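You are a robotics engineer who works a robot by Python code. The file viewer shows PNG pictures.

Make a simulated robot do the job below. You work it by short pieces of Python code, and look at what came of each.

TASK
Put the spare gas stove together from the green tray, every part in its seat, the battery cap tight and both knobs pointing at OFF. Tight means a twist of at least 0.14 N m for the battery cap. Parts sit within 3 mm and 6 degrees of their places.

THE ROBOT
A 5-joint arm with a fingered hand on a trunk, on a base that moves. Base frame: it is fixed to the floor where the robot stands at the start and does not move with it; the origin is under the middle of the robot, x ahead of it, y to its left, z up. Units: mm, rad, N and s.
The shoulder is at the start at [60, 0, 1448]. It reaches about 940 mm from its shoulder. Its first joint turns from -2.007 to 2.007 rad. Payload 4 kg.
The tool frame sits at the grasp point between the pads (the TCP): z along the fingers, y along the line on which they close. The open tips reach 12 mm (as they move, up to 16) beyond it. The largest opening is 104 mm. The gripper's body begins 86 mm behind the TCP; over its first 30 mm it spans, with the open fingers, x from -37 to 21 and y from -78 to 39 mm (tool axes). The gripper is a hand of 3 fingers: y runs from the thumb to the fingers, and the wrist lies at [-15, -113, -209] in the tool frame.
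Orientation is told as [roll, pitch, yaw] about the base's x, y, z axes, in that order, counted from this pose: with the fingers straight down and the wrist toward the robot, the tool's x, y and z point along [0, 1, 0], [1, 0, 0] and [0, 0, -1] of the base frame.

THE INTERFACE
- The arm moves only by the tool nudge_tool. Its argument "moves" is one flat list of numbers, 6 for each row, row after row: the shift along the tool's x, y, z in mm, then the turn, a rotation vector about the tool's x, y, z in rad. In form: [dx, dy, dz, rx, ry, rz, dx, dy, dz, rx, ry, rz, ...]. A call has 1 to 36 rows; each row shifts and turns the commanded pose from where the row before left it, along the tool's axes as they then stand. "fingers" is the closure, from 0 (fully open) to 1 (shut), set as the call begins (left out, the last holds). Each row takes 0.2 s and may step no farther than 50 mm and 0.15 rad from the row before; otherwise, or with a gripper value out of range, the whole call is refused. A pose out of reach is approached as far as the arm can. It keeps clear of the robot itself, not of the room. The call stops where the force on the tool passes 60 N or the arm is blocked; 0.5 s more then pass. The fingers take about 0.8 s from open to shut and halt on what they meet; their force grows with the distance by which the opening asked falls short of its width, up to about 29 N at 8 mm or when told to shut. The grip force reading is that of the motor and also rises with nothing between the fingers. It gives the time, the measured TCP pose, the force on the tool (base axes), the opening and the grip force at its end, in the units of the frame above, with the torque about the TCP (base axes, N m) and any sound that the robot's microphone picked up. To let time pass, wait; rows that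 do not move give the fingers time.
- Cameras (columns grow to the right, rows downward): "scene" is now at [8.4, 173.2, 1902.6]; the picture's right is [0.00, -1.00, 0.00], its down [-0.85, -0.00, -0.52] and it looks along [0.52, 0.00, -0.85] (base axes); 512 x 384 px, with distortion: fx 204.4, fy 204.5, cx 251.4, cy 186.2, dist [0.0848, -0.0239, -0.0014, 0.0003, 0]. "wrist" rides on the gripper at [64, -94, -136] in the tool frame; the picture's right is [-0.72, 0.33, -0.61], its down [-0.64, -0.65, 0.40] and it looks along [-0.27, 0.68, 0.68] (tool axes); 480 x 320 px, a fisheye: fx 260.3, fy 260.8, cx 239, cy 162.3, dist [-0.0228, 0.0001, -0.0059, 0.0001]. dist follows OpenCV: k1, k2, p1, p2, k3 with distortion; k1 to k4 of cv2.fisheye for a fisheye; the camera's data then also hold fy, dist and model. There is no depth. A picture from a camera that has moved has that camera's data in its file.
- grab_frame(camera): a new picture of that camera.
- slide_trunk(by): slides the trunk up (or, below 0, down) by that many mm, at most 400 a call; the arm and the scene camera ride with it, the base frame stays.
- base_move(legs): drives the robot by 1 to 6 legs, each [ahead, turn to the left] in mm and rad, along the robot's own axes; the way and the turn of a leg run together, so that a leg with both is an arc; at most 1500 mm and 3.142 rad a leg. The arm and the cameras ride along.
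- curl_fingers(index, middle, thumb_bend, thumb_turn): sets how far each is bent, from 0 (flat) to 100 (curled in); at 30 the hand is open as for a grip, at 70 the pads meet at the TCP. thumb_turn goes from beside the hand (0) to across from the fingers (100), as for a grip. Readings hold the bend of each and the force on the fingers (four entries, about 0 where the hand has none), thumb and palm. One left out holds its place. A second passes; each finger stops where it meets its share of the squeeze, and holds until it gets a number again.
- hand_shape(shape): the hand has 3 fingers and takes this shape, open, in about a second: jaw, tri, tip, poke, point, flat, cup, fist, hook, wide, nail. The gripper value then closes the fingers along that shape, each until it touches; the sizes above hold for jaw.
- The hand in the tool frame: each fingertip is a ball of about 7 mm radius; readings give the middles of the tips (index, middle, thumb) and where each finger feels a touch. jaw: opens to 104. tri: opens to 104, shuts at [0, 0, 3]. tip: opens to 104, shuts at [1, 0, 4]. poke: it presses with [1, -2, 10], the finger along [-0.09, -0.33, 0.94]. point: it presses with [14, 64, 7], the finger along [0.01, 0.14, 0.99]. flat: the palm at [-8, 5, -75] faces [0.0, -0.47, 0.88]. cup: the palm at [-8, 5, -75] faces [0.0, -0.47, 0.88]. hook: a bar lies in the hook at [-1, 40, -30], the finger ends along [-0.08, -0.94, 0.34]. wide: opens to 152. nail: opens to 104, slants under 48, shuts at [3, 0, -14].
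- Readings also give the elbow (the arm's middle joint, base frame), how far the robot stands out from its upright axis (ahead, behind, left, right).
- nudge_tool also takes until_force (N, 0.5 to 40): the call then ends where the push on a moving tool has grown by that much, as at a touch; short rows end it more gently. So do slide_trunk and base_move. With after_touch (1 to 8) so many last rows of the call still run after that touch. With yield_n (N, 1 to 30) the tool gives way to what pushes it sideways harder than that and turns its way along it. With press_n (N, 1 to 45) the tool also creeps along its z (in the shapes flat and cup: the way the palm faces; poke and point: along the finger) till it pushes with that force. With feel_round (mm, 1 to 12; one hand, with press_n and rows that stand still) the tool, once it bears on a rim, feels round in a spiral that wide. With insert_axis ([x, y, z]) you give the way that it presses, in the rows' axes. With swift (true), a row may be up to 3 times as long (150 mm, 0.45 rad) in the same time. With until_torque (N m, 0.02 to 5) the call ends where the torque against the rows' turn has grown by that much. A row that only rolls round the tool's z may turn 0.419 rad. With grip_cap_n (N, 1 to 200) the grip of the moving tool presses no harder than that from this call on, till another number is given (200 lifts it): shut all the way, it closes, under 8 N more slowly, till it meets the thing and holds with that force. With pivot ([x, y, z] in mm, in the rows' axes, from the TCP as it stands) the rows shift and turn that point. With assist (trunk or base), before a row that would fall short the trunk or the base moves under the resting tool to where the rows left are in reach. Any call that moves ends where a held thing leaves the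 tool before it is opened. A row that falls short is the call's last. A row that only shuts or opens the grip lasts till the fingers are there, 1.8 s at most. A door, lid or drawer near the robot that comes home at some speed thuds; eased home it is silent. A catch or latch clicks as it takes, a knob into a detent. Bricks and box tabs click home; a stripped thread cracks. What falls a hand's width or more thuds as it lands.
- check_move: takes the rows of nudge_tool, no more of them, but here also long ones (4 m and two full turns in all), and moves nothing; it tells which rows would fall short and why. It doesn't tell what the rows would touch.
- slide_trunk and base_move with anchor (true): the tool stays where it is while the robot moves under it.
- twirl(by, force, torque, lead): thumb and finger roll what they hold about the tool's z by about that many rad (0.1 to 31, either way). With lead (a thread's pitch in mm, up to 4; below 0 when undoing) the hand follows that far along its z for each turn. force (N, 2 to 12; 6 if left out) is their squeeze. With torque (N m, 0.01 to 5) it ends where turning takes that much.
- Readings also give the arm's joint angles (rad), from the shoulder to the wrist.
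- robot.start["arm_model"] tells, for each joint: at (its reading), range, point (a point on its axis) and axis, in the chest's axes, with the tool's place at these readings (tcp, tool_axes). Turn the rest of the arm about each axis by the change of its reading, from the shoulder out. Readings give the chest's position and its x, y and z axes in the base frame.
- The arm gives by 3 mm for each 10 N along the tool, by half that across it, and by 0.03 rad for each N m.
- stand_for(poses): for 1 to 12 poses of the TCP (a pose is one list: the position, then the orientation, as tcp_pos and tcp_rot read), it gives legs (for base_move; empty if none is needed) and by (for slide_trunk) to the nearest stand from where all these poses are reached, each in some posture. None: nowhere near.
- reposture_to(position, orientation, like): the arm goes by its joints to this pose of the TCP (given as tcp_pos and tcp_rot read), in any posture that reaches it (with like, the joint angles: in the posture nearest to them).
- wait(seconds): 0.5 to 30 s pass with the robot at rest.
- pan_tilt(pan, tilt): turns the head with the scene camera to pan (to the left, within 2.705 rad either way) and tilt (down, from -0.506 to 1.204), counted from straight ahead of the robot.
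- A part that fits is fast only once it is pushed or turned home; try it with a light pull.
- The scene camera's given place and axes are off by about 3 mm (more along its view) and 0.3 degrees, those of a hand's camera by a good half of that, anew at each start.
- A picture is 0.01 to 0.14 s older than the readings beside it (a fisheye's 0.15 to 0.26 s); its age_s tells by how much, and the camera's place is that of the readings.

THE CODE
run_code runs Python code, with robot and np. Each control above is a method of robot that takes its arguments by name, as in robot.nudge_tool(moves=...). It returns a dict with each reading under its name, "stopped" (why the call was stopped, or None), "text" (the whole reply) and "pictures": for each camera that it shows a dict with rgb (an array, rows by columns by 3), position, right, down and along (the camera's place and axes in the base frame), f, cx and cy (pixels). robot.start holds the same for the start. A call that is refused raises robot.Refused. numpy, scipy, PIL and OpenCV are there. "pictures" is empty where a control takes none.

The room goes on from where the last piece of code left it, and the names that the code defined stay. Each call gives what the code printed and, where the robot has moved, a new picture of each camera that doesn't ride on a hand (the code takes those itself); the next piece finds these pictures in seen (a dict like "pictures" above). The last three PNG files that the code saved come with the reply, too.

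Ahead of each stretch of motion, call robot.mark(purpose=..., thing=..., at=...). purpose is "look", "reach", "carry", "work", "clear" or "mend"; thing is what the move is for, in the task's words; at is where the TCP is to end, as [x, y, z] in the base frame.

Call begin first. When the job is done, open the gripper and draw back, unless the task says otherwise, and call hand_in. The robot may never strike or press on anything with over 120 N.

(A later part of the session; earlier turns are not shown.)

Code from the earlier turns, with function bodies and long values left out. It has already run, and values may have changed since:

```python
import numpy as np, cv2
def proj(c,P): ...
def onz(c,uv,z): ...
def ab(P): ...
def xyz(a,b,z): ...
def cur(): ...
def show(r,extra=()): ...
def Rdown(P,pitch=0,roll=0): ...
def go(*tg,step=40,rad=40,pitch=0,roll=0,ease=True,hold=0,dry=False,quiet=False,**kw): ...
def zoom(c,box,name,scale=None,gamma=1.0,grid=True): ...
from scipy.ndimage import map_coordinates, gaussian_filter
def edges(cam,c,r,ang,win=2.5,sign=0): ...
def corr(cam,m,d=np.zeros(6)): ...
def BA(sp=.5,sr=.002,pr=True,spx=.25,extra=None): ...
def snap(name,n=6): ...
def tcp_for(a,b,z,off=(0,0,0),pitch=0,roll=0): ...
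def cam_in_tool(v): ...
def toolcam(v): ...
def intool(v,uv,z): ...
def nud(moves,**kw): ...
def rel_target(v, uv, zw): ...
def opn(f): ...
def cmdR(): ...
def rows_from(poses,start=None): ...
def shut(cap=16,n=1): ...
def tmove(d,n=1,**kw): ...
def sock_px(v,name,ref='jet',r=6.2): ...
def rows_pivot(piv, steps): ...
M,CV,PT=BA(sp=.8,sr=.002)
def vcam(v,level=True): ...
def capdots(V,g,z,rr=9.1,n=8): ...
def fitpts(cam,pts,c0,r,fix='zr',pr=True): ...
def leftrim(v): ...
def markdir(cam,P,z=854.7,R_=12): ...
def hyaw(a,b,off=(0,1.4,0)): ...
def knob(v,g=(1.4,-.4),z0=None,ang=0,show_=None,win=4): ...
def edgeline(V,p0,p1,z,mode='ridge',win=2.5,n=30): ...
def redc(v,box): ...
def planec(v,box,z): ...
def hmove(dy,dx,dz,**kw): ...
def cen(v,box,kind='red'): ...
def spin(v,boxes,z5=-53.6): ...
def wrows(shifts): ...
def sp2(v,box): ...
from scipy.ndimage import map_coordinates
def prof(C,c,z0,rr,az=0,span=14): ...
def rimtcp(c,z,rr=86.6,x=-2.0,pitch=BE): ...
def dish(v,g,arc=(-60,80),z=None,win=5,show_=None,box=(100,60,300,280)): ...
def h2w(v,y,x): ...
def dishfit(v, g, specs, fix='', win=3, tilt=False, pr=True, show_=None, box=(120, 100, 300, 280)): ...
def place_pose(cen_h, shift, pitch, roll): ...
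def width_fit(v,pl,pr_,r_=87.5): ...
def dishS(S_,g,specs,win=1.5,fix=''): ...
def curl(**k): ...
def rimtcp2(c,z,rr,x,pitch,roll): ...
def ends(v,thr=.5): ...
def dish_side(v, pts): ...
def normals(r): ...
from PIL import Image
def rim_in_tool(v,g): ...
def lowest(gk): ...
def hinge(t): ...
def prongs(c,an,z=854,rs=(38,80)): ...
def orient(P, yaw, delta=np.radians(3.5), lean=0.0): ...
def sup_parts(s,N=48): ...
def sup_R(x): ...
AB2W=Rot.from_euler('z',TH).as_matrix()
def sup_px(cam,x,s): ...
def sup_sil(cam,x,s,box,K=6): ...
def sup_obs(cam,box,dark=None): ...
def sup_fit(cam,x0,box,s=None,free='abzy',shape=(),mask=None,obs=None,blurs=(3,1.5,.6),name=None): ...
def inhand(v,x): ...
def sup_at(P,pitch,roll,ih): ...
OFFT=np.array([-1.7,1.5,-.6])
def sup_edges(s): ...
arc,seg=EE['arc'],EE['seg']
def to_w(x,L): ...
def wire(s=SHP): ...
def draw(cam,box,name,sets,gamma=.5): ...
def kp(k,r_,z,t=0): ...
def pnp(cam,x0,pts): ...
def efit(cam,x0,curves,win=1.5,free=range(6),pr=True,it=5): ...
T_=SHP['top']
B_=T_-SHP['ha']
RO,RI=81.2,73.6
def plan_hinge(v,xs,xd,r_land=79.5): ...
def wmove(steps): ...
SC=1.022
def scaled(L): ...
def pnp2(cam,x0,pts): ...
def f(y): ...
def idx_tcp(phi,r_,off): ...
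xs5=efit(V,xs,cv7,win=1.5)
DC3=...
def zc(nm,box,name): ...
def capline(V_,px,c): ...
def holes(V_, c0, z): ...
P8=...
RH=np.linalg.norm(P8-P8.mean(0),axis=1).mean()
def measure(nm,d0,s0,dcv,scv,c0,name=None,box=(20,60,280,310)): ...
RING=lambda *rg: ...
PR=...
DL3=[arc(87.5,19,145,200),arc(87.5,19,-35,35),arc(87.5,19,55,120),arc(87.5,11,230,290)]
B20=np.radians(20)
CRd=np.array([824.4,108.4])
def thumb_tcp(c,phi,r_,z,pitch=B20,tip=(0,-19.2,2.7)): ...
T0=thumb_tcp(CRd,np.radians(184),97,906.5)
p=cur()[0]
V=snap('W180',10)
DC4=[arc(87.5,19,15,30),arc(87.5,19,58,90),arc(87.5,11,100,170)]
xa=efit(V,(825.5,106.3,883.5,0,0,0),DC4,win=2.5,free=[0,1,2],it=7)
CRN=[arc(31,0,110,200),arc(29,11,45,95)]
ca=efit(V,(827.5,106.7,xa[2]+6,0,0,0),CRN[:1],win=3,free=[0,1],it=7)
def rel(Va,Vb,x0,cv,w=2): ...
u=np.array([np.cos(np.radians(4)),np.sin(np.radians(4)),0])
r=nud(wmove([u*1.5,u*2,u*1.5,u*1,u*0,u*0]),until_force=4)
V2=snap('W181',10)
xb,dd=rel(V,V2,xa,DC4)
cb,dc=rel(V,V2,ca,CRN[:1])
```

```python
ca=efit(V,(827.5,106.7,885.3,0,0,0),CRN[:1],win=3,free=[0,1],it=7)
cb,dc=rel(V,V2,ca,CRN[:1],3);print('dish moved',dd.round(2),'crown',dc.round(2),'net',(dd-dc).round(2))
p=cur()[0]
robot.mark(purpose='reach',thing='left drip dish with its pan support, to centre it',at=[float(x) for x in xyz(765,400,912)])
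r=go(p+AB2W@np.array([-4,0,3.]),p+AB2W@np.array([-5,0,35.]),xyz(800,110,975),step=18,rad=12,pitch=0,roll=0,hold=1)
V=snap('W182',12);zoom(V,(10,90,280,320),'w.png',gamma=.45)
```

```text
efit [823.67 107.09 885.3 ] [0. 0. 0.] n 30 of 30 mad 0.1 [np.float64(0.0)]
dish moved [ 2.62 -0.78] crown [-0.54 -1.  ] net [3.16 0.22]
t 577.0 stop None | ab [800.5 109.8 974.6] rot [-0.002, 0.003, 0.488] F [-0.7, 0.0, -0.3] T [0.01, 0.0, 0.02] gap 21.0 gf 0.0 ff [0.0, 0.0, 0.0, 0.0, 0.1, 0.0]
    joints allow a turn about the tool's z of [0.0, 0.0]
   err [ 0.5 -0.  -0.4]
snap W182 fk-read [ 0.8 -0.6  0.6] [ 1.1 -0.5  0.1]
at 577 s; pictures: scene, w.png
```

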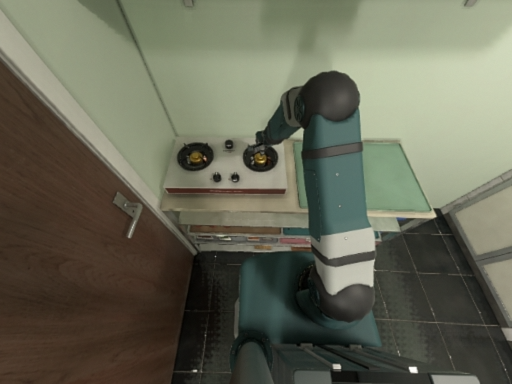

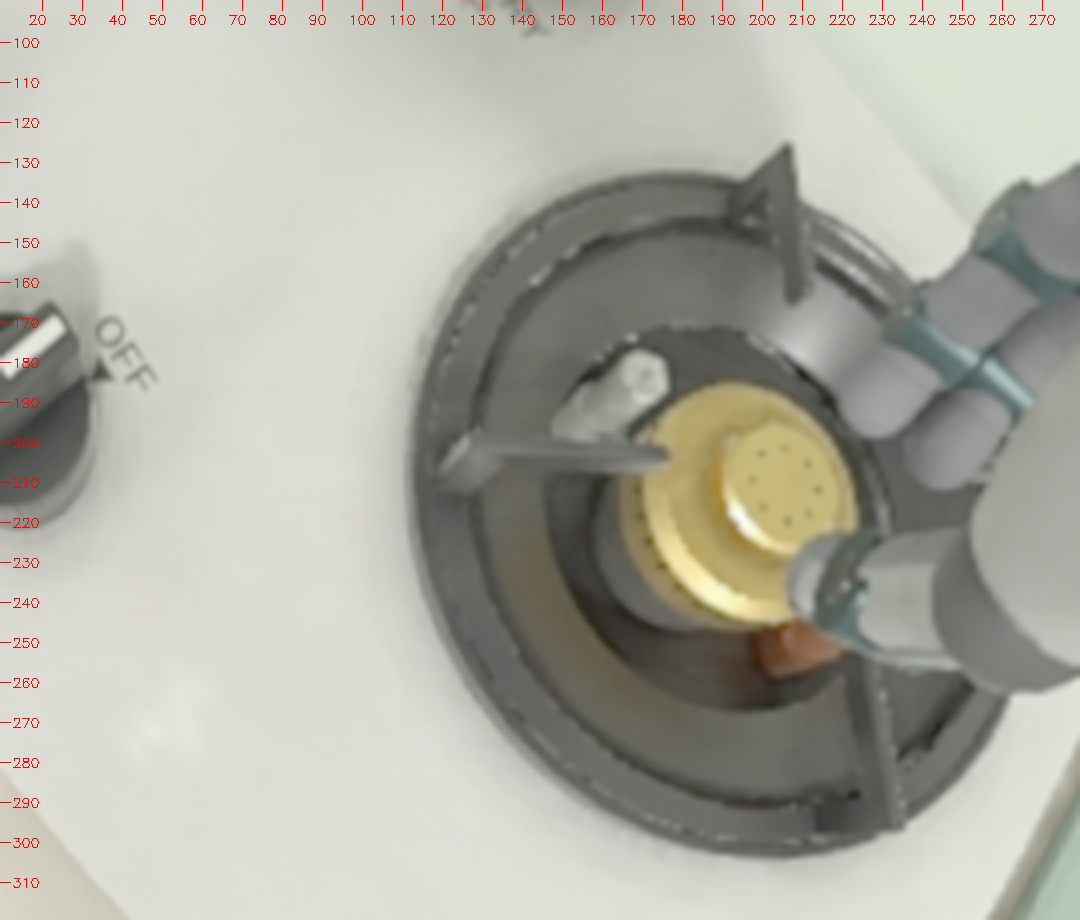

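```python
def holes2(V_,px):
    # refine picked hole positions to the dark blobs' centroids
    g=V_['rgb'].astype(float).mean(2);d=np.clip(gaussian_filter(g,2.5)-gaussian_filter(g,.5),0,None);o=[]
    yy,xx=np.mgrid[:g.shape[0],:g.shape[1]]
    for q in px:
        q=np.array(q,float)
        for _ in range(4):
            w=d**2*np.exp(-((xx-q[0])**2+(yy-q[1])**2)/(2*1.3**2));q=np.array([(w*xx).sum(),(w*yy).sum()])/w.sum()
        o.append(q)
    return np.array(o)
def measure2(nm,d0,s0,dcv,scv,px,name=None,box=(20,60,280,310)):
    V_=CV[nm];xd=efit(V_,d0,dcv,win=2,free=[0,1,2],it=7)
    h=ab(onz(V_,holes2(V_,px),xd[2]+27));hc=h.mean(0)
    s0=np.array(s0,float);s0[2]=xd[2]+13.3;s0[4:]=0
    xs_=efit(V_,s0,scv,win=1.6,free=[0,1,3],it=6);xf=efit(V_,xs_,scv,win=1.3,it=6)
    print(nm,'cap',hc.round(1),np.linalg.norm(h-hc,axis=1).round(1),'| dish-cap',(xd[:2]-hc[:2]).round(1),'ring-cap',(xs_[:2]-hc[:2]).round(1),'free',(xf[:2]-hc[:2]).round(1),'yaw',np.degrees(xs_[3]).round(1))
    if name: draw(V_,box,name,[(to_w(xs_,wire()*SC),(255,0,255)),(to_w(xd,np.vstack([arc(87.5,19,0,360),arc(87.5,11,100,250)])),(0,255,255))])
    return xd,xs_,hc
PR2=[scaled(c) for c in (seg(1,(44,-1.4,T_),(70,-1.4,T_)),seg(0,(60,-1.4,T_),(79,-1.4,T_),6),seg(2,(66,1.4,T_),(79,1.4,T_),5))]
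mR=measure2('W182',(829,105.5,883.5,0,0,0),(829,106,897,np.radians(47.5),0,0),[arc(87.5,19,15,32),arc(87.5,19,55,110),arc(87.5,11,140,205),arc(87.5,19,238,262)],RING((15,75),(100,165),(-175,-145))+[scaled(arc(RO,6,15,165))]+PR2,[(205.6,201.8),(211.5,205.3),(214,211.8),(212,218),(206.3,219.7),(200.3,216),(197.6,209.6),(199.8,203)],'f.png',(100,115,275,312))
zoom(V,(0,140,70,230),'w.png',gamma=.6)
```

```text
efit [829.24 106.21 884.87] [0. 0. 0.] n 46 of 52 mad 0.1 [np.float64(-0.2), np.float64(0.0), np.float64(-0.0), np.float64(0.1)]
efit [828.63 107.2  898.17] [49.  0.  0.] n 90 of 122 mad 0.28 [np.float64(-0.1), np.float64(0.0), np.float64(-0.1), np.float64(0.1), np.float64(0.0), np.float64(-0.6), np.float64(0.2)]
efit [827.71 107.63 896.2 ] [49.2  2.4  3.1] n 95 of 122 mad 0.23 [np.float64(-0.3), np.float64(0.1), np.float64(-0.0), np.float64(0.1), np.float64(0.0), np.float64(-0.0), np.float64(0.2)]
W182 cap [828.4 106.8 911.9] [ 9.   9.   9.2  8.7  8.8 10.5  8.8  9.2] | dish-cap [ 0.8 -0.6] ring-cap [0.2 0.4] free [-0.7  0.8] yaw 49.0
at 577 s; pictures: f.png, w.png
```

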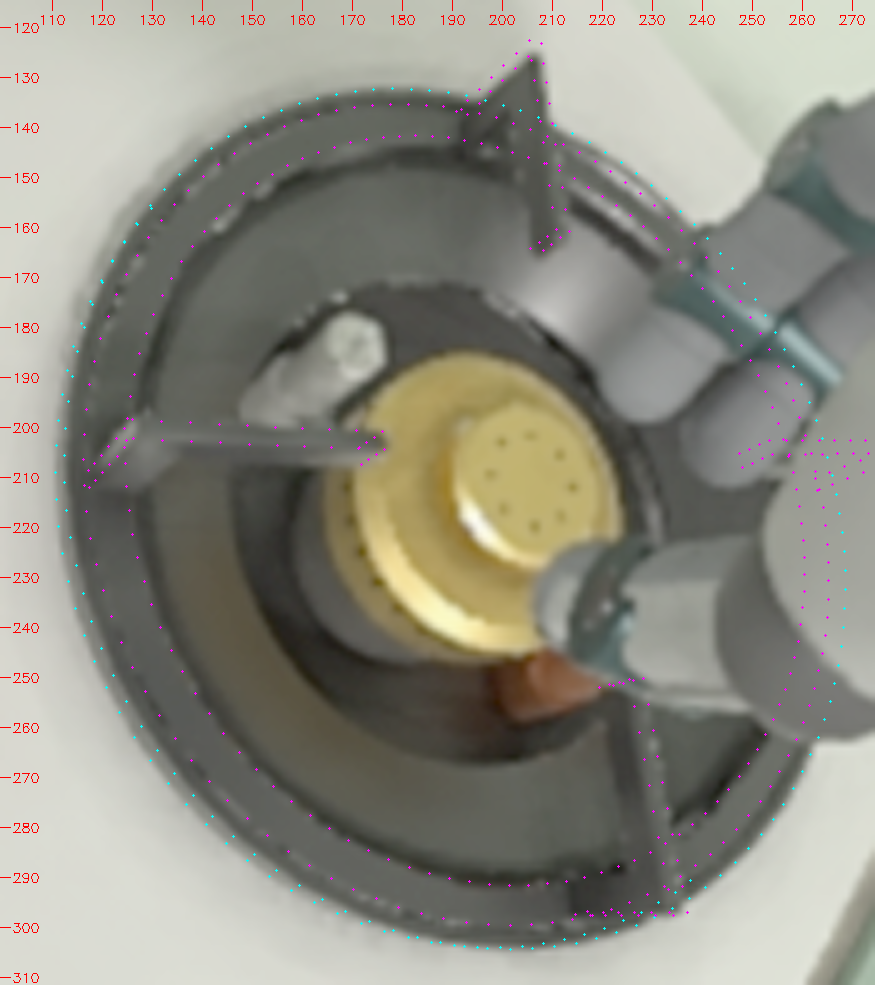

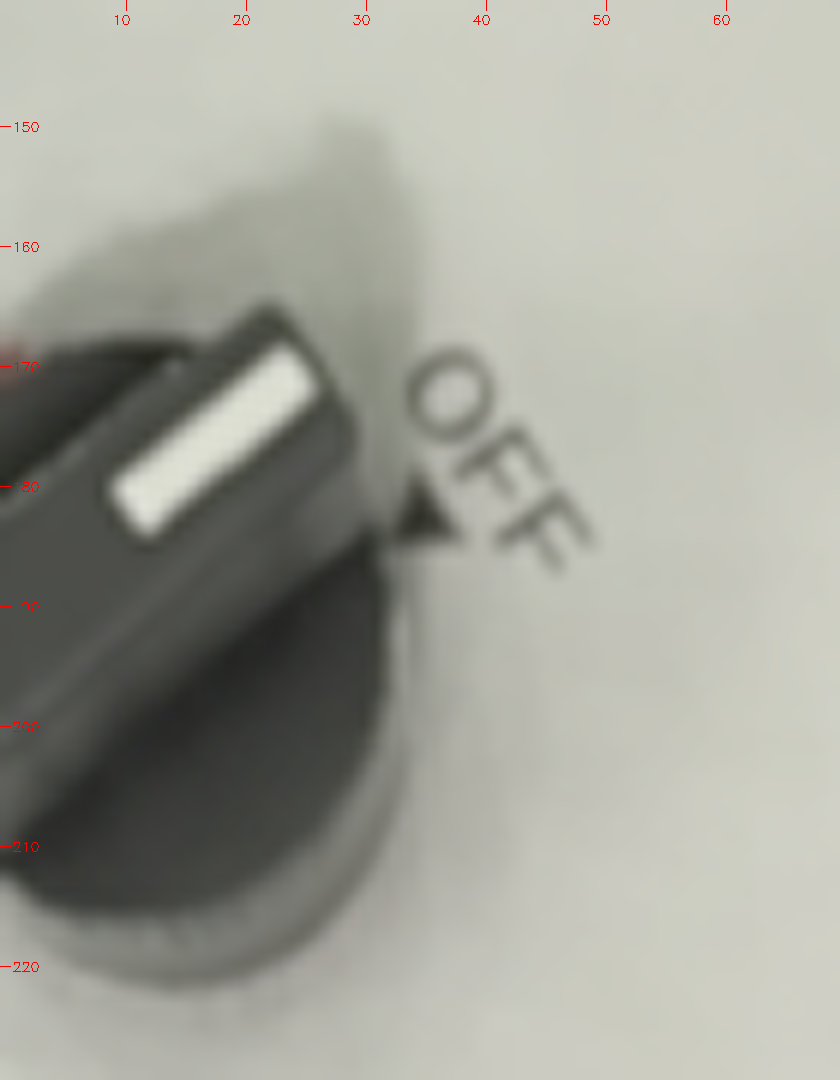

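```python
zt=mR[0][2]+11
for z in (zt+31,zt+33):
    q=ab(onz(V,np.array([(8.7,180.2),(11.8,184.3),(23.2,168.0),(26.2,172.0)]),z));d=(q[2]+q[3]-q[0]-q[1])/2
    print('pointer dir',np.degrees(np.arctan2(d[1],d[0])).round(1),q[:2].mean(0).round(1),q[2:].mean(0).round(1))
t=ab(onz(V,np.array([(32.2,185.2),(34.3,178.3),(38.5,184.8),(35,182.9)]),zt));print('OFF mark',t.round(1))
xs=pnp2(V,mR[1],[(kp(0,80.5,T_),(206.2,125.5)),(kp(0,40.3,B_),(208,165)),(kp(1,40.3,T_),(176.3,202.5)),(kp(1,80.5,T_),(127,199)),(kp(2,80.5,T_),(235,295.5)),(kp(1,80.5,6),(118.5,210)),(kp(0,80.5,6),(192,137.5))])
```

```text
pointer dir 2.8 [703.9 225.7 926.9] [718.7 226.4 926.9]
pointer dir 2.8 [703.8 224.9 928.9] [718.4 225.6 928.9]
OFF mark [[721.4 223.9 895.9]
 [726.3 227.6 895.9]
 [726.4 220.8 895.9]
 [724.6 224.  895.9]]
pnp [830.7 106.4 895.2] [48.6 -0.6  0.1] [ 0.3 -1.2 -1.1  0.1  0.1 -0.4  0.1  0.4 -0.   0.2  0.1 -0.2  0.2  0.9]
at 577 s; pictures: none, as the robot has not moved
```

```python
r=go(xyz(768,232,970),step=30,pitch=0,roll=0,hold=1)
V=snap('W183',12)
im=(255*(np.clip(V['rgb'].astype(float)/255,0,1))**.7).astype(np.uint8)
Image.fromarray(im).resize((1440,960),Image.BICUBIC).save('w.png')
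print(proj(V,np.array([xyz(701,226,927),xyz(701,310,927)])))
```

```text
t 578.8 stop None | ab [767.5 232.1 970.4] rot [0.0, 0.005, 0.698] F [-0.5, 0.6, 0.0] T [-0.02, 0.0, -0.02] gap 21.0 gf 0.1 ff [0.1, 0.0, 0.1, 0.0, 0.1, 0.1]
    joints allow a turn about the tool's z of [0.0, 0.0]
   err [-0.6 -0.   0.4]
snap W183 fk-read [ 1.1 -1.  -0.3] [-1.  -0.8  1.1]
[[134.109 275.748]
 [ 74.565 170.435]]
at 579 s; pictures: scene, w.png
```

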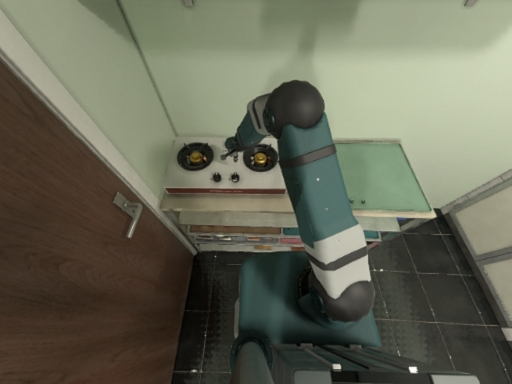

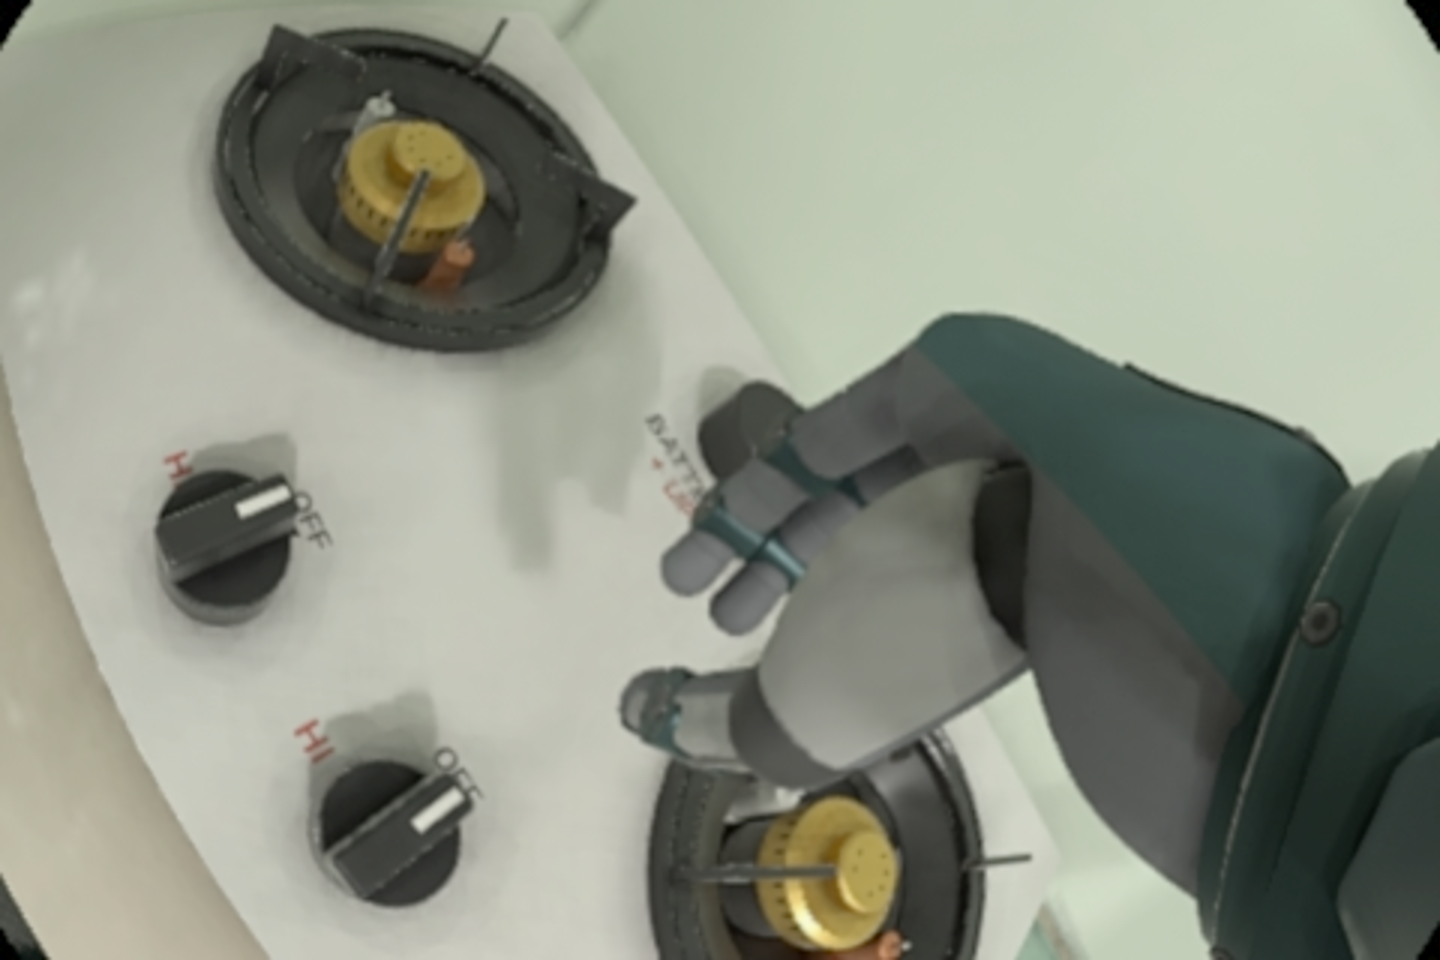

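```python
def rect(V_,c,z,half=32,k=14):
    s=np.arange(-half,half,1/k);A,B=np.meshgrid(c[0]-s,c[1]-s,indexing='ij')
    q=proj(V_,np.c_[A.ravel(),B.ravel(),np.full(A.size,z)]@AB2W.T)
    return np.stack([map_coordinates(V_['rgb'][...,i].astype(float),[q[:,1],q[:,0]],order=3,mode='nearest').reshape(A.shape) for i in range(3)],-1),A,B
ims=[]
for c in ((701,310),(701,226)):
    im,A,B=rect(V,c,927.5,k=8);g=im.mean(2);m=(np.abs(B-c[1])<6)&(A>c[0]-2)&(A<c[0]+20.5);lo,hi=np.percentile(g[m],[10,95]);w=np.clip((g-(lo+.35*(hi-lo)))/(.3*(hi-lo)),0,1)*m
    rows=[i for i in range(len(g)) if c[0]+5<A[i,0]<c[0]+16.5];bc=[(w[i]*B[i]).sum()/w[i].sum() for i in rows];f_=np.polyfit(A[rows,0],bc,1)
    print(c,'pointer',np.degrees(np.arctan(f_[0])).round(1))
    ims.append((255*np.clip(im/255,0,1)**.55).astype(np.uint8))
Image.fromarray(np.hstack(ims)).save('a.png')
g=V['rgb'].astype(float);e=[]
for yy in range(150,315,8):
    row=gaussian_filter(g[yy,:110,2]-g[yy,:110,0],.8);x0=np.interp(yy,[135,240,320],[3,41,90]);i0=int(max(x0-6,1));d=np.gradient(row)[i0:i0+13];i=d.argmax();e.append((i0+(np.clip(d,0,None)**3*np.arange(13)).sum()/(np.clip(d,0,None)**3).sum(),yy))
E_=ab(onz(V,np.array(e),895.));f_=np.polyfit(E_[:,1],E_[:,0],1);print('front edge: stove yaw',-np.degrees(np.arctan(f_[0])).round(2),np.std(E_[:,0]-np.polyval(f_,E_[:,1])).round(2))
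```

```text
(701, 310) pointer 1.9
(701, 226) pointer 2.2
front edge: stove yaw -0.33 0.19
at 579 s; pictures: a.png
```

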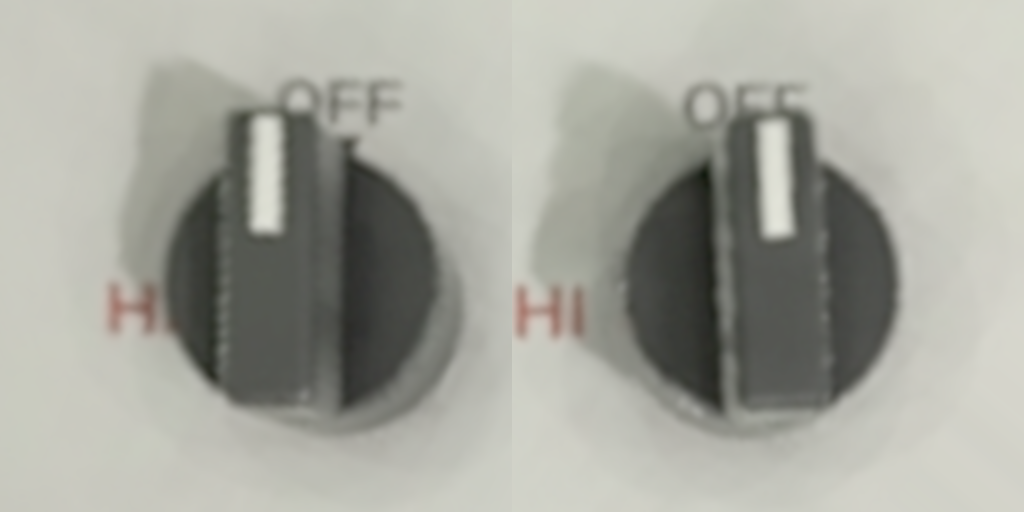

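```python
zc('W183',(124,34,160,66),'a.png');zc('W183',(272,272,304,308),'b.png')
xl=efit(V,(834,428.5,883.7,0,0,0),[arc(87.5,19,-30,35),arc(87.5,19,58,110),arc(87.5,11,150,290)],win=2.5,free=[0,1,2],it=7)
draw(V,(65,0,220,125),'f.png',[(to_w(xl,np.vstack([arc(87.5,19,0,360),arc(87.5,11,140,300)])),(0,255,255))])
```

```text
efit [833.59 427.43 883.19] [0. 0. 0.] n 71 of 84 mad 0.1 [np.float64(-0.1), np.float64(0.1), np.float64(0.0)]
at 579 s; pictures: a.png, b.png, f.png
```

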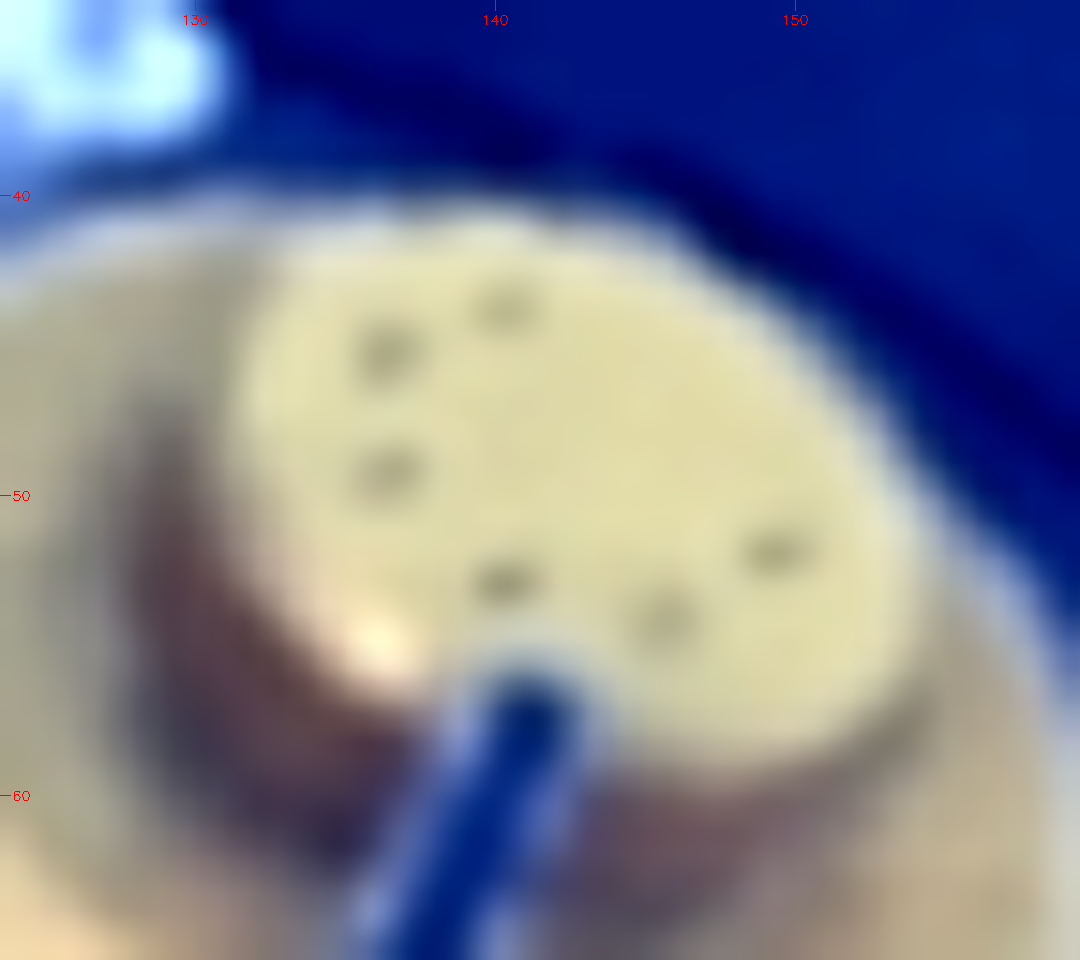

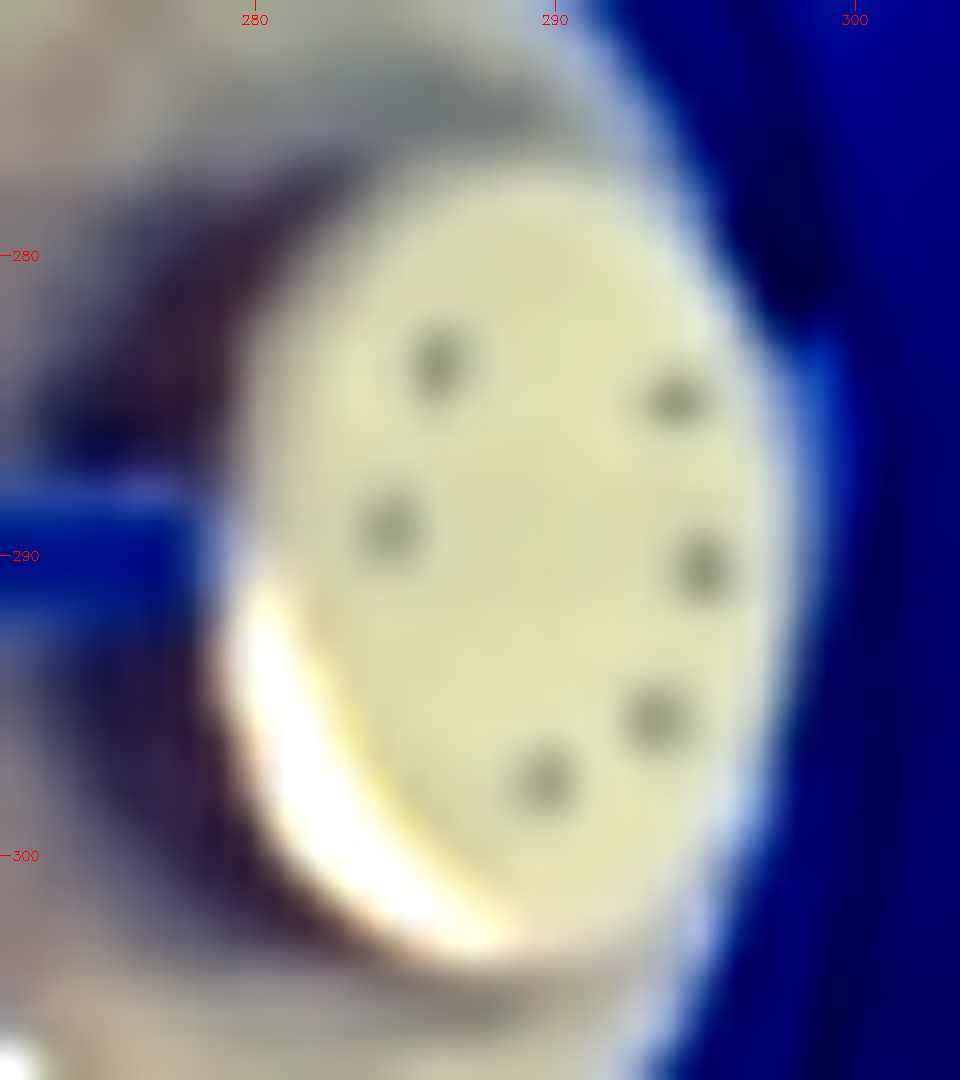

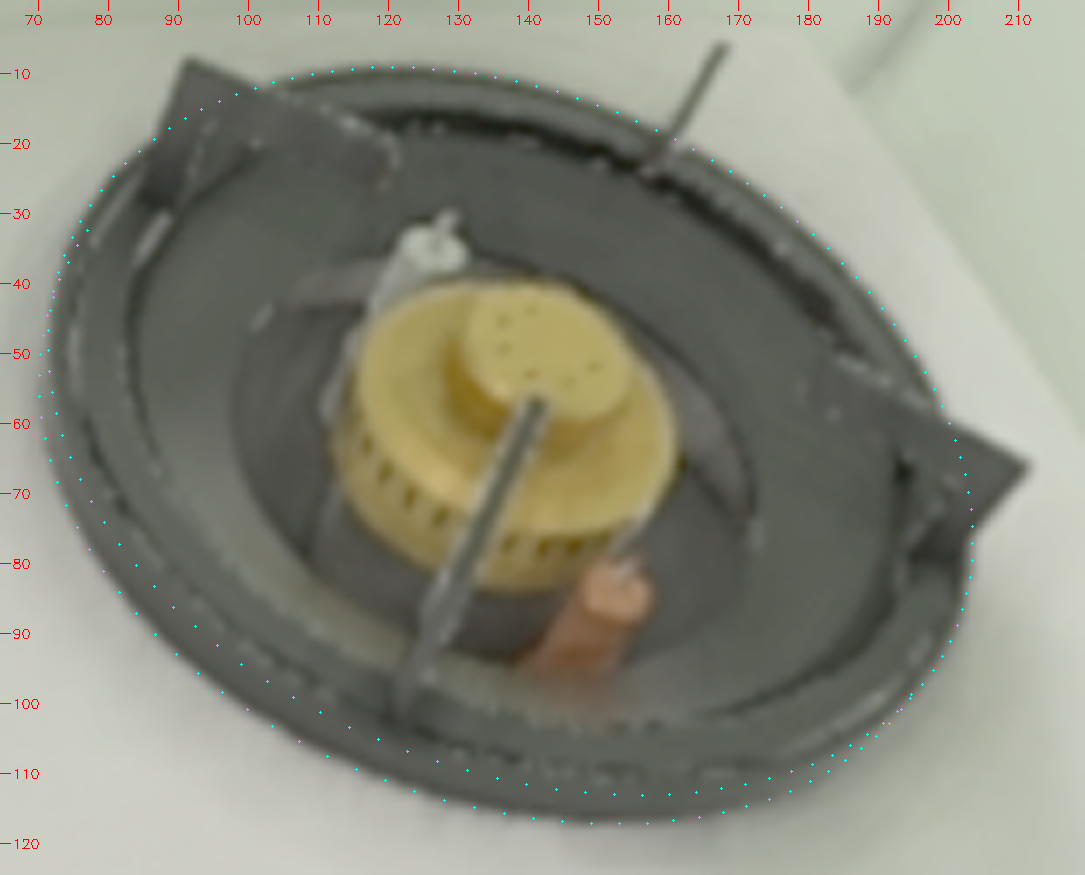

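```python
for dz in (26,27): print(dz,(xl[:2]-ab(onz(V,np.array([(143,48.7)]),xl[2]+dz))[0][:2]).round(1))
CLr=np.array([832.9,425.6])-np.array([-2.2,0.5])*0   # ring centre, camera-based
Rq=Rdown(xyz(750,400,910),np.radians(-3),0);CLt=ab(xyz(833.5,427.2,0)-Rq@OFFT)[:2];print(CLt)
PM=np.radians(-3)
def tip_tcp(c,phi,r_,z,pitch,tip):
    q=np.array(c)+r_*np.array([np.cos(phi),np.sin(phi)]);P=xyz(q[0],q[1],z);Q=P.copy()
    for _ in range(3): Q=P-Rdown(Q,pitch,0)@np.array(tip,float)
    return Q
T0=tip_tcp(CLt,np.radians(192),64,906.5,PM,(5.6,17.7,4.4));print(ab(T0).round(1))
robot.mark(purpose='mend',thing='left pan support and drip dish: draw them 3 mm to centre',at=[float(x) for x in T0+AB2W@np.array([-8,-3.5,0])])
r=go(T0+[0,0,48],T0+[0,0,10],T0,step=18,rad=22,pitch=PM,roll=0,until_force=4,hold=1);print(r['fingertips'])
V=snap('W184',10);zoom(V,(90,20,300,270),'w.png',gamma=.45)
```

```text
26 [1.9 0.4]
27 [2.8 1.3]
[831.252 427.618]
[758.1 399.3 911.8]
t 587.5 stop None | ab [757.  398.7 909.7] rot [0.0, 0.053, 0.93] F [0.0, -0.4, 0.3] T [0.0, -0.01, 0.0] gap 21.0 gf 0.1 ff [0.0, 0.0, 0.1, 0.1, 0.1, 0.0]
    joints allow a turn about the tool's z of [0.0, 0.0]
   err [-0.8 -0.9 -2.1]
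[[5.3, 17.7, 4.8], [-11.5, 17.7, 4.5], [-0.3, -18.4, 2.6]]
snap W184 fk-read [ 1.6 -1.2  1.7] [-1.6 -0.3  1.3]
at 588 s; pictures: scene, w.png
```

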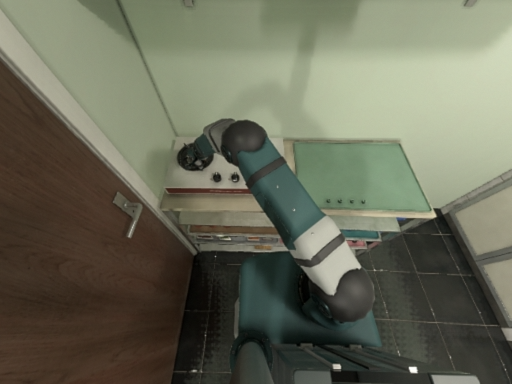

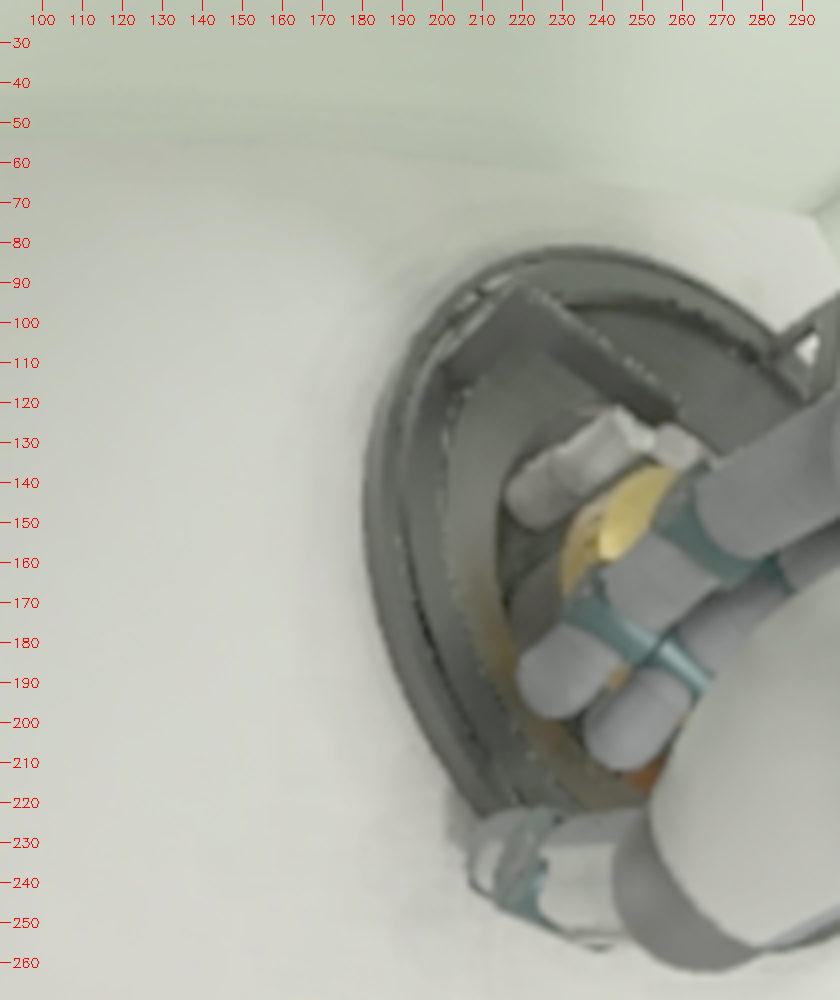

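```python
DC5=[arc(87.5,19,58,120),arc(87.5,11,150,190)]
xa=efit(V,(833,428,882,0,0,0),DC5,win=3,free=[0,1,2],it=8)
def track(Va,Vb,px,z,half=7):
    c=ab(onz(Va,np.array([px],float),z))[0];k=5
    A,_,_=rect(Va,c,z,half,k);B,_,_=rect(Vb,c,z,half+5,k)
    m=cv2.matchTemplate(B.astype(np.float32),A.astype(np.float32),cv2.TM_CCOEFF_NORMED);i,j=np.unravel_index(m.argmax(),m.shape)
    return -np.array([i-5*k,j-5*k])/k,round(float(m.max()),2)
u=np.array([np.cos(np.radians(205)),np.sin(np.radians(205)),0])
r=nud(wmove([u*2,u*2.2,u*1.8,u*1,u*0,u*0]),until_force=4);print(r['fingertips'])
V2=snap('W185',10)
def report(V,V2):
    xb,dd=rel(V,V2,xa,DC5,3);t1=track(V,V2,(247,128),909);t2=track(V,V2,(222,145),885,9);t3=track(V,V2,(221,93),933,8)
    print('dish',dd.round(2),'pin top',t1,'pin low',t2,'prong elbow',t3);return xb
xb=report(V,V2)
draw(V2,(165,65,310,240),'b.png',[(to_w(xb,np.vstack(DC5)),(0,255,255))])
```

```text
efit [834.32 427.52 881.04] [0. 0. 0.] n 33 of 33 mad 0.11 [np.float64(-0.1), np.float64(-0.0)]
t 588.9 stop None | ab [751.9 395.5 911.6] rot [0.001, 0.05, 0.929] F [-0.1, 0.2, 0.1] T [0.0, -0.03, -0.03] gap 21.0 gf 0.1 ff [0.7, 0.1, 0.0, 0.0, 0.1, 0.0]
    mean force [0.68, 0.32, 0.59]
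    touch [[7.7, 13.4, 8.1], None, None]
    joints allow a turn about the tool's z of [0.0, 0.0]
[[5.3, 17.7, 4.8], [-11.5, 17.7, 4.5], [-0.3, -18.4, 2.6]]
snap W185 fk-read [ 0.9 -0.5 -0. ] [-1.7  1.3  0.9]
dish [-0.01  1.67] pin top (array([0.4, 1.8]), 0.91) pin low (array([-1.4,  0.6]), 0.96) prong elbow (array([0.6, 1.6]), 0.93)
at 589 s; pictures: scene, b.png
```

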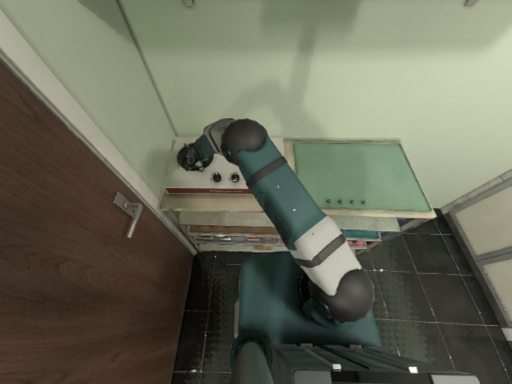

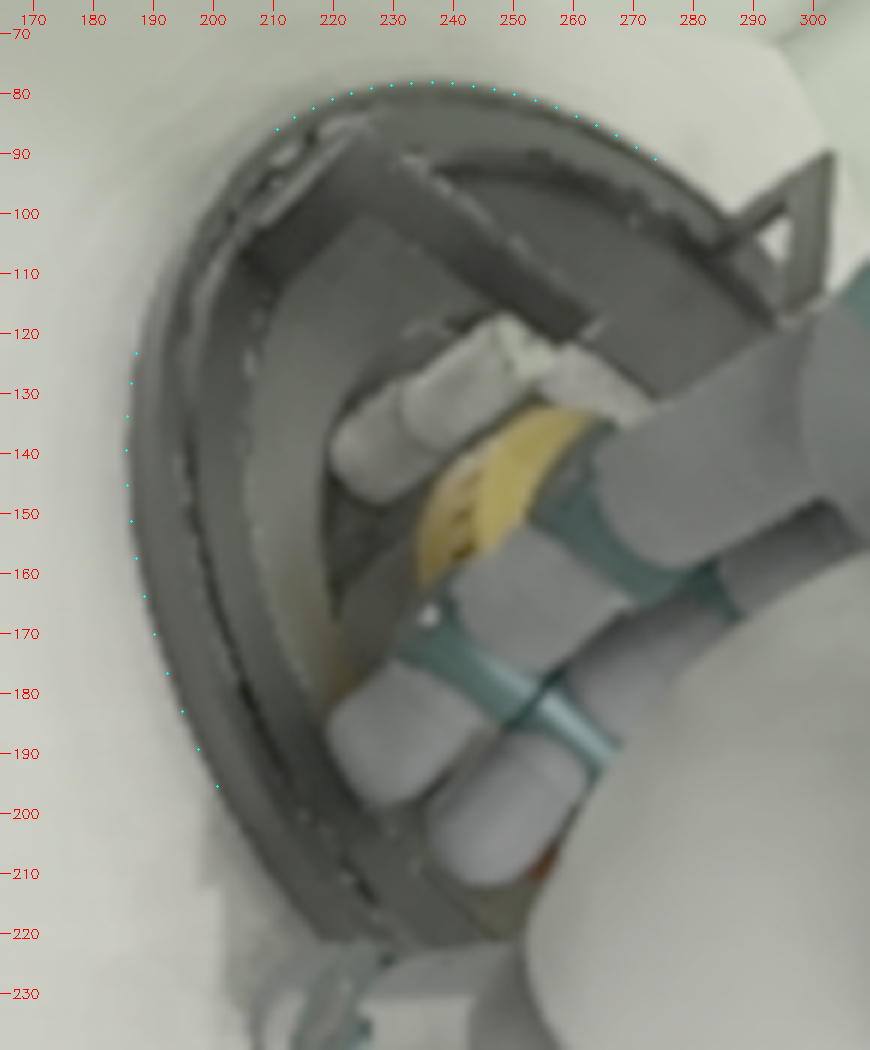

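```python
show(robot.wait(seconds=0.5)) if False else None
print(cur())
print(xa, DC5)
```

```text
(array([609.8, 591.6, 911.6]), array([[-0.801,  0.598, -0.031],
       [ 0.599,  0.8  , -0.039],
       [ 0.001, -0.05 , -0.999]]))
[834.321 427.517 881.04    0.      0.      0.   ] [array([[ 46.368,  74.204,  19.   ],
       [ 42.069,  76.723,  19.   ],
       [ 37.633,  78.994,  19.   ],
       [ 33.076,  81.008,  19.   ],
       [ 28.411,  82.759,  19.   ],
       [ 23.654,  84.242,  19.   ],
       [ 18.821,  85.452,  19.   ],
       [ 13.926,  86.385,  19.   ],
       [  8.986,  87.037,  19.   ],
       [  4.017,  87.408,  19.   ],
       [ -0.965,  87.495,  19.   ],
       [ -5.943,  87.298,  19.   ],
       [-10.903,  86.818,  19.   ],
       [-15.827,  86.057,  19.   ],
       [-20.7  ,  85.016,  19.   ],
       [-25.506,  83.7  ,  19.   ],
       [-30.229,  82.113,  19.   ],
       [-34.854,  80.259,  19.   ],
       [-39.366,  78.145,  19.   ],
       [-43.75 ,  75.777,  19.   ]]), array([[-75.777,  43.75 ,  11.   ],
       [-78.193,  39.27 ,  11.   ],
       [-80.344,  34.657,  11.   ],
       [-82.223,  29.927,  11.   ],
       [-83.824,  25.095,  11.   ],
       [-85.141,  20.179,  11.   ],
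       [-86.171,  15.194,  11.   ],
       [-86.908,  10.158,  11.   ],
       [-87.352,   5.088,  11.   ],
       [-87.5  ,   0.   ,  11.   ],
       [-87.352,  -5.088,  11.   ],
       [-86.908, -10.158,  11.   ],
       [-86.171, -15.194,  11.   ]])]
at 589 s; pictures: none, as the robot has not moved
```

```python
u=np.array([np.cos(np.radians(205)),np.sin(np.radians(205)),0])
robot.mark(purpose='work',thing='left dish and pan support (centre them)',at=[float(x) for x in cur()[0]+AB2W@(u*3.5)])
r=nud(wmove([u*1.5,u*1.2,u*0.8,u*0]),until_force=5)
V2=snap('W186',10); xb=report(V,V2)
from PIL import Image
Image.fromarray(np.clip(V2['rgb'],0,255).astype(np.uint8)).resize((960,640),Image.LANCZOS).save('w186.png')
```

```text
t 590.1 stop None | ab [748.5 394.5 912.4] rot [0.003, 0.05, 0.929] F [2.7, 0.3, 0.4] T [0.02, 0.02, -0.01] gap 21.6 gf 0.1 ff [2.0, 0.0, 0.0, 0.1, 0.1, 0.0]
    touch [[8.5, 14.1, 7.5], None, None]
    joints allow a turn about the tool's z of [0.0, 0.0]
snap W186 fk-read [ 0.6 -0.8 -1.6] [-3.3  0.9  2.1]
dish [-1.64  1.3 ] pin top (array([-0.4,  1. ]), 0.91) pin low (array([-1.8,  0.4]), 0.99) prong elbow (array([-1.4,  0.8]), 0.94)
at 590 s; pictures: scene, w186.png
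```

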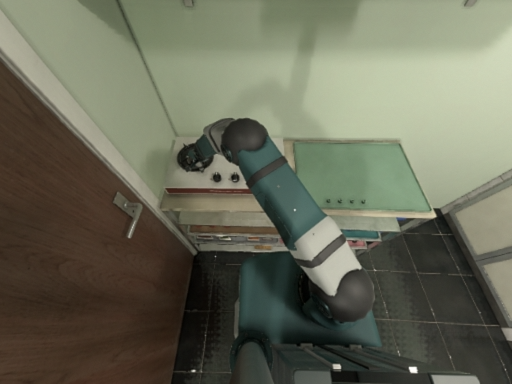

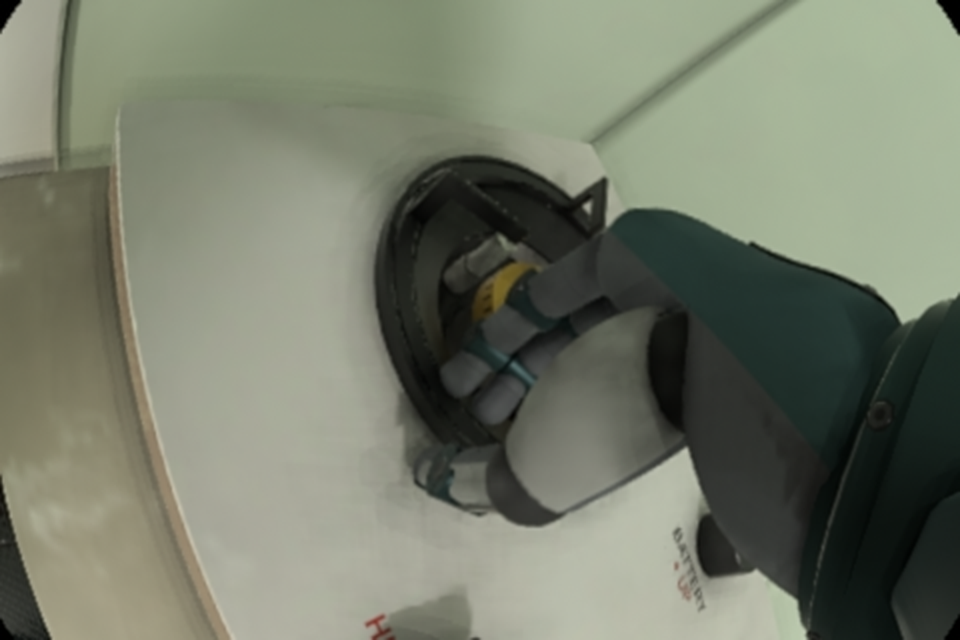

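```python
u2=np.array([np.cos(np.radians(228)),np.sin(np.radians(228)),0])
r=nud(wmove([u2*1.1,u2*0.9,u2*0]),until_force=4)
V3=snap('W187',10); xb=report(V,V3)
Image.fromarray(np.clip(V3['rgb'],0,255).astype(np.uint8)[50:250,160:360]).resize((800,800),Image.LANCZOS).save('w187.png')
Image.fromarray(np.clip(V['rgb'],0,255).astype(np.uint8)[50:250,160:360]).resize((800,800),Image.LANCZOS).save('w184.png')
```

```text
t 591.2 stop None | ab [746.6 393.1 911.2] rot [0.001, 0.052, 0.933] F [1.1, 0.7, 0.3] T [0.0, -0.03, 0.02] gap 20.8 gf 0.2 ff [1.9, 0.0, 0.0, 0.0, 0.1, 0.0]
    touch [[7.3, 13.5, 8.3], None, None]
    joints allow a turn about the tool's z of [0.0, 0.0]
snap W187 fk-read [1.5 0.5 0.6] [ 0.8 -0.5 -1. ]
dish [-4.2  -0.95] pin top (array([-2. , -1.6]), 0.87) pin low (array([-2. , -1.4]), 0.92) prong elbow (array([-4.6, -1.6]), 0.92)
at 591 s; pictures: scene, w187.png, w184.png
```

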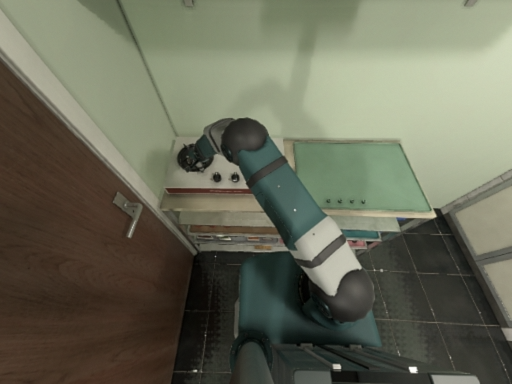

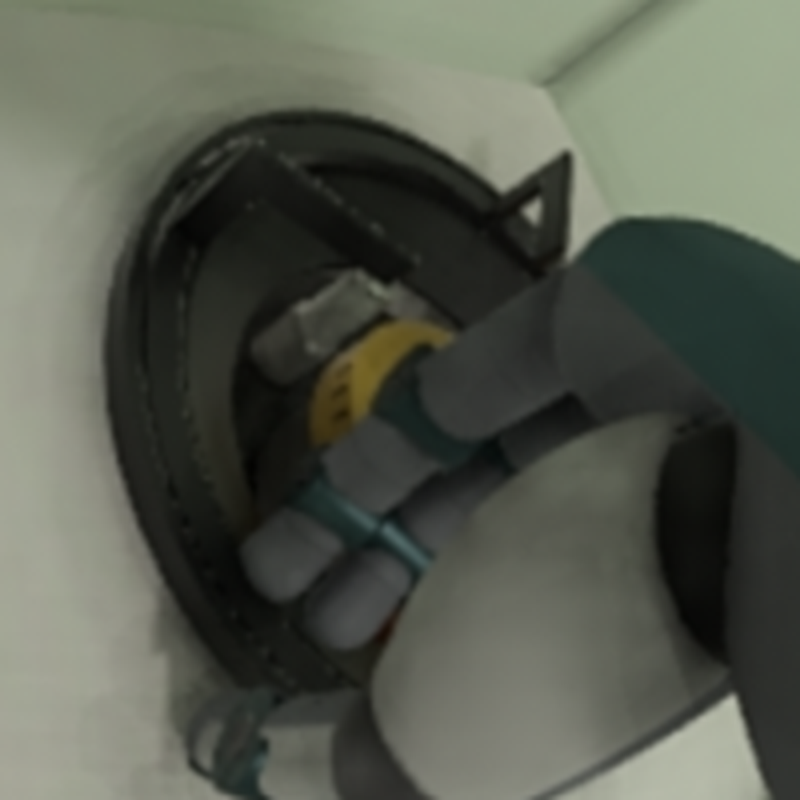

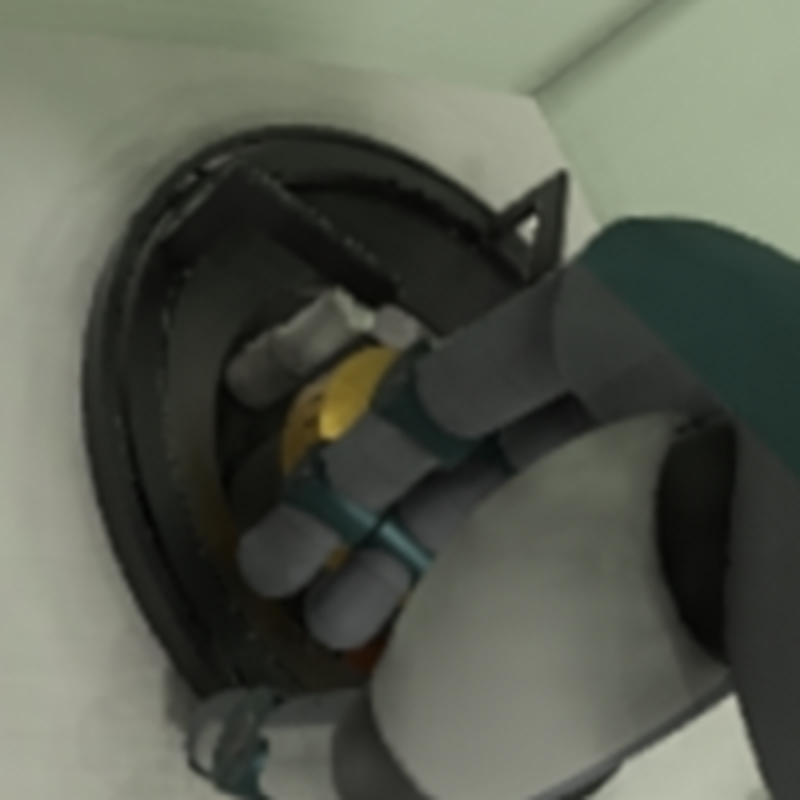

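```python
robot.mark(purpose='clear',thing='left pan support',at=[float(x) for x in xyz(803,420,975)])
p0=ab(cur()[0]); p0=np.array(p0).reshape(-1)
r=go(xyz(p0[0]+3.5,p0[1]+1.2,p0[2]+1),xyz(p0[0]+4,p0[1]+1.5,935),xyz(p0[0]+6,p0[1]+2,965),xyz(803,420,975),step=14,rad=6,pitch=0,hold=1)
V4=snap('W188',12)
Image.fromarray(np.clip(V4['rgb'],0,255).astype(np.uint8)).resize((1440,960),Image.LANCZOS).save('w188.png')
```

```text
t 593.5 stop None | ab [802.2 420.2 975.5] rot [-0.003, -0.001, 0.919] F [0.2, -1.0, 0.1] T [0.0, 0.02, 0.01] gap 20.7 gf 0.0 ff [0.0, 0.0, 0.0, 0.0, 0.0, 0.0]
    joints allow a turn about the tool's z of [0.0, 0.0]
   err [-0.8  0.   0.5]
snap W188 fk-read [ 2.  -1.3 -0.6] [-0.2  1.6 -1.1]
at 594 s; pictures: scene, w188.png
```

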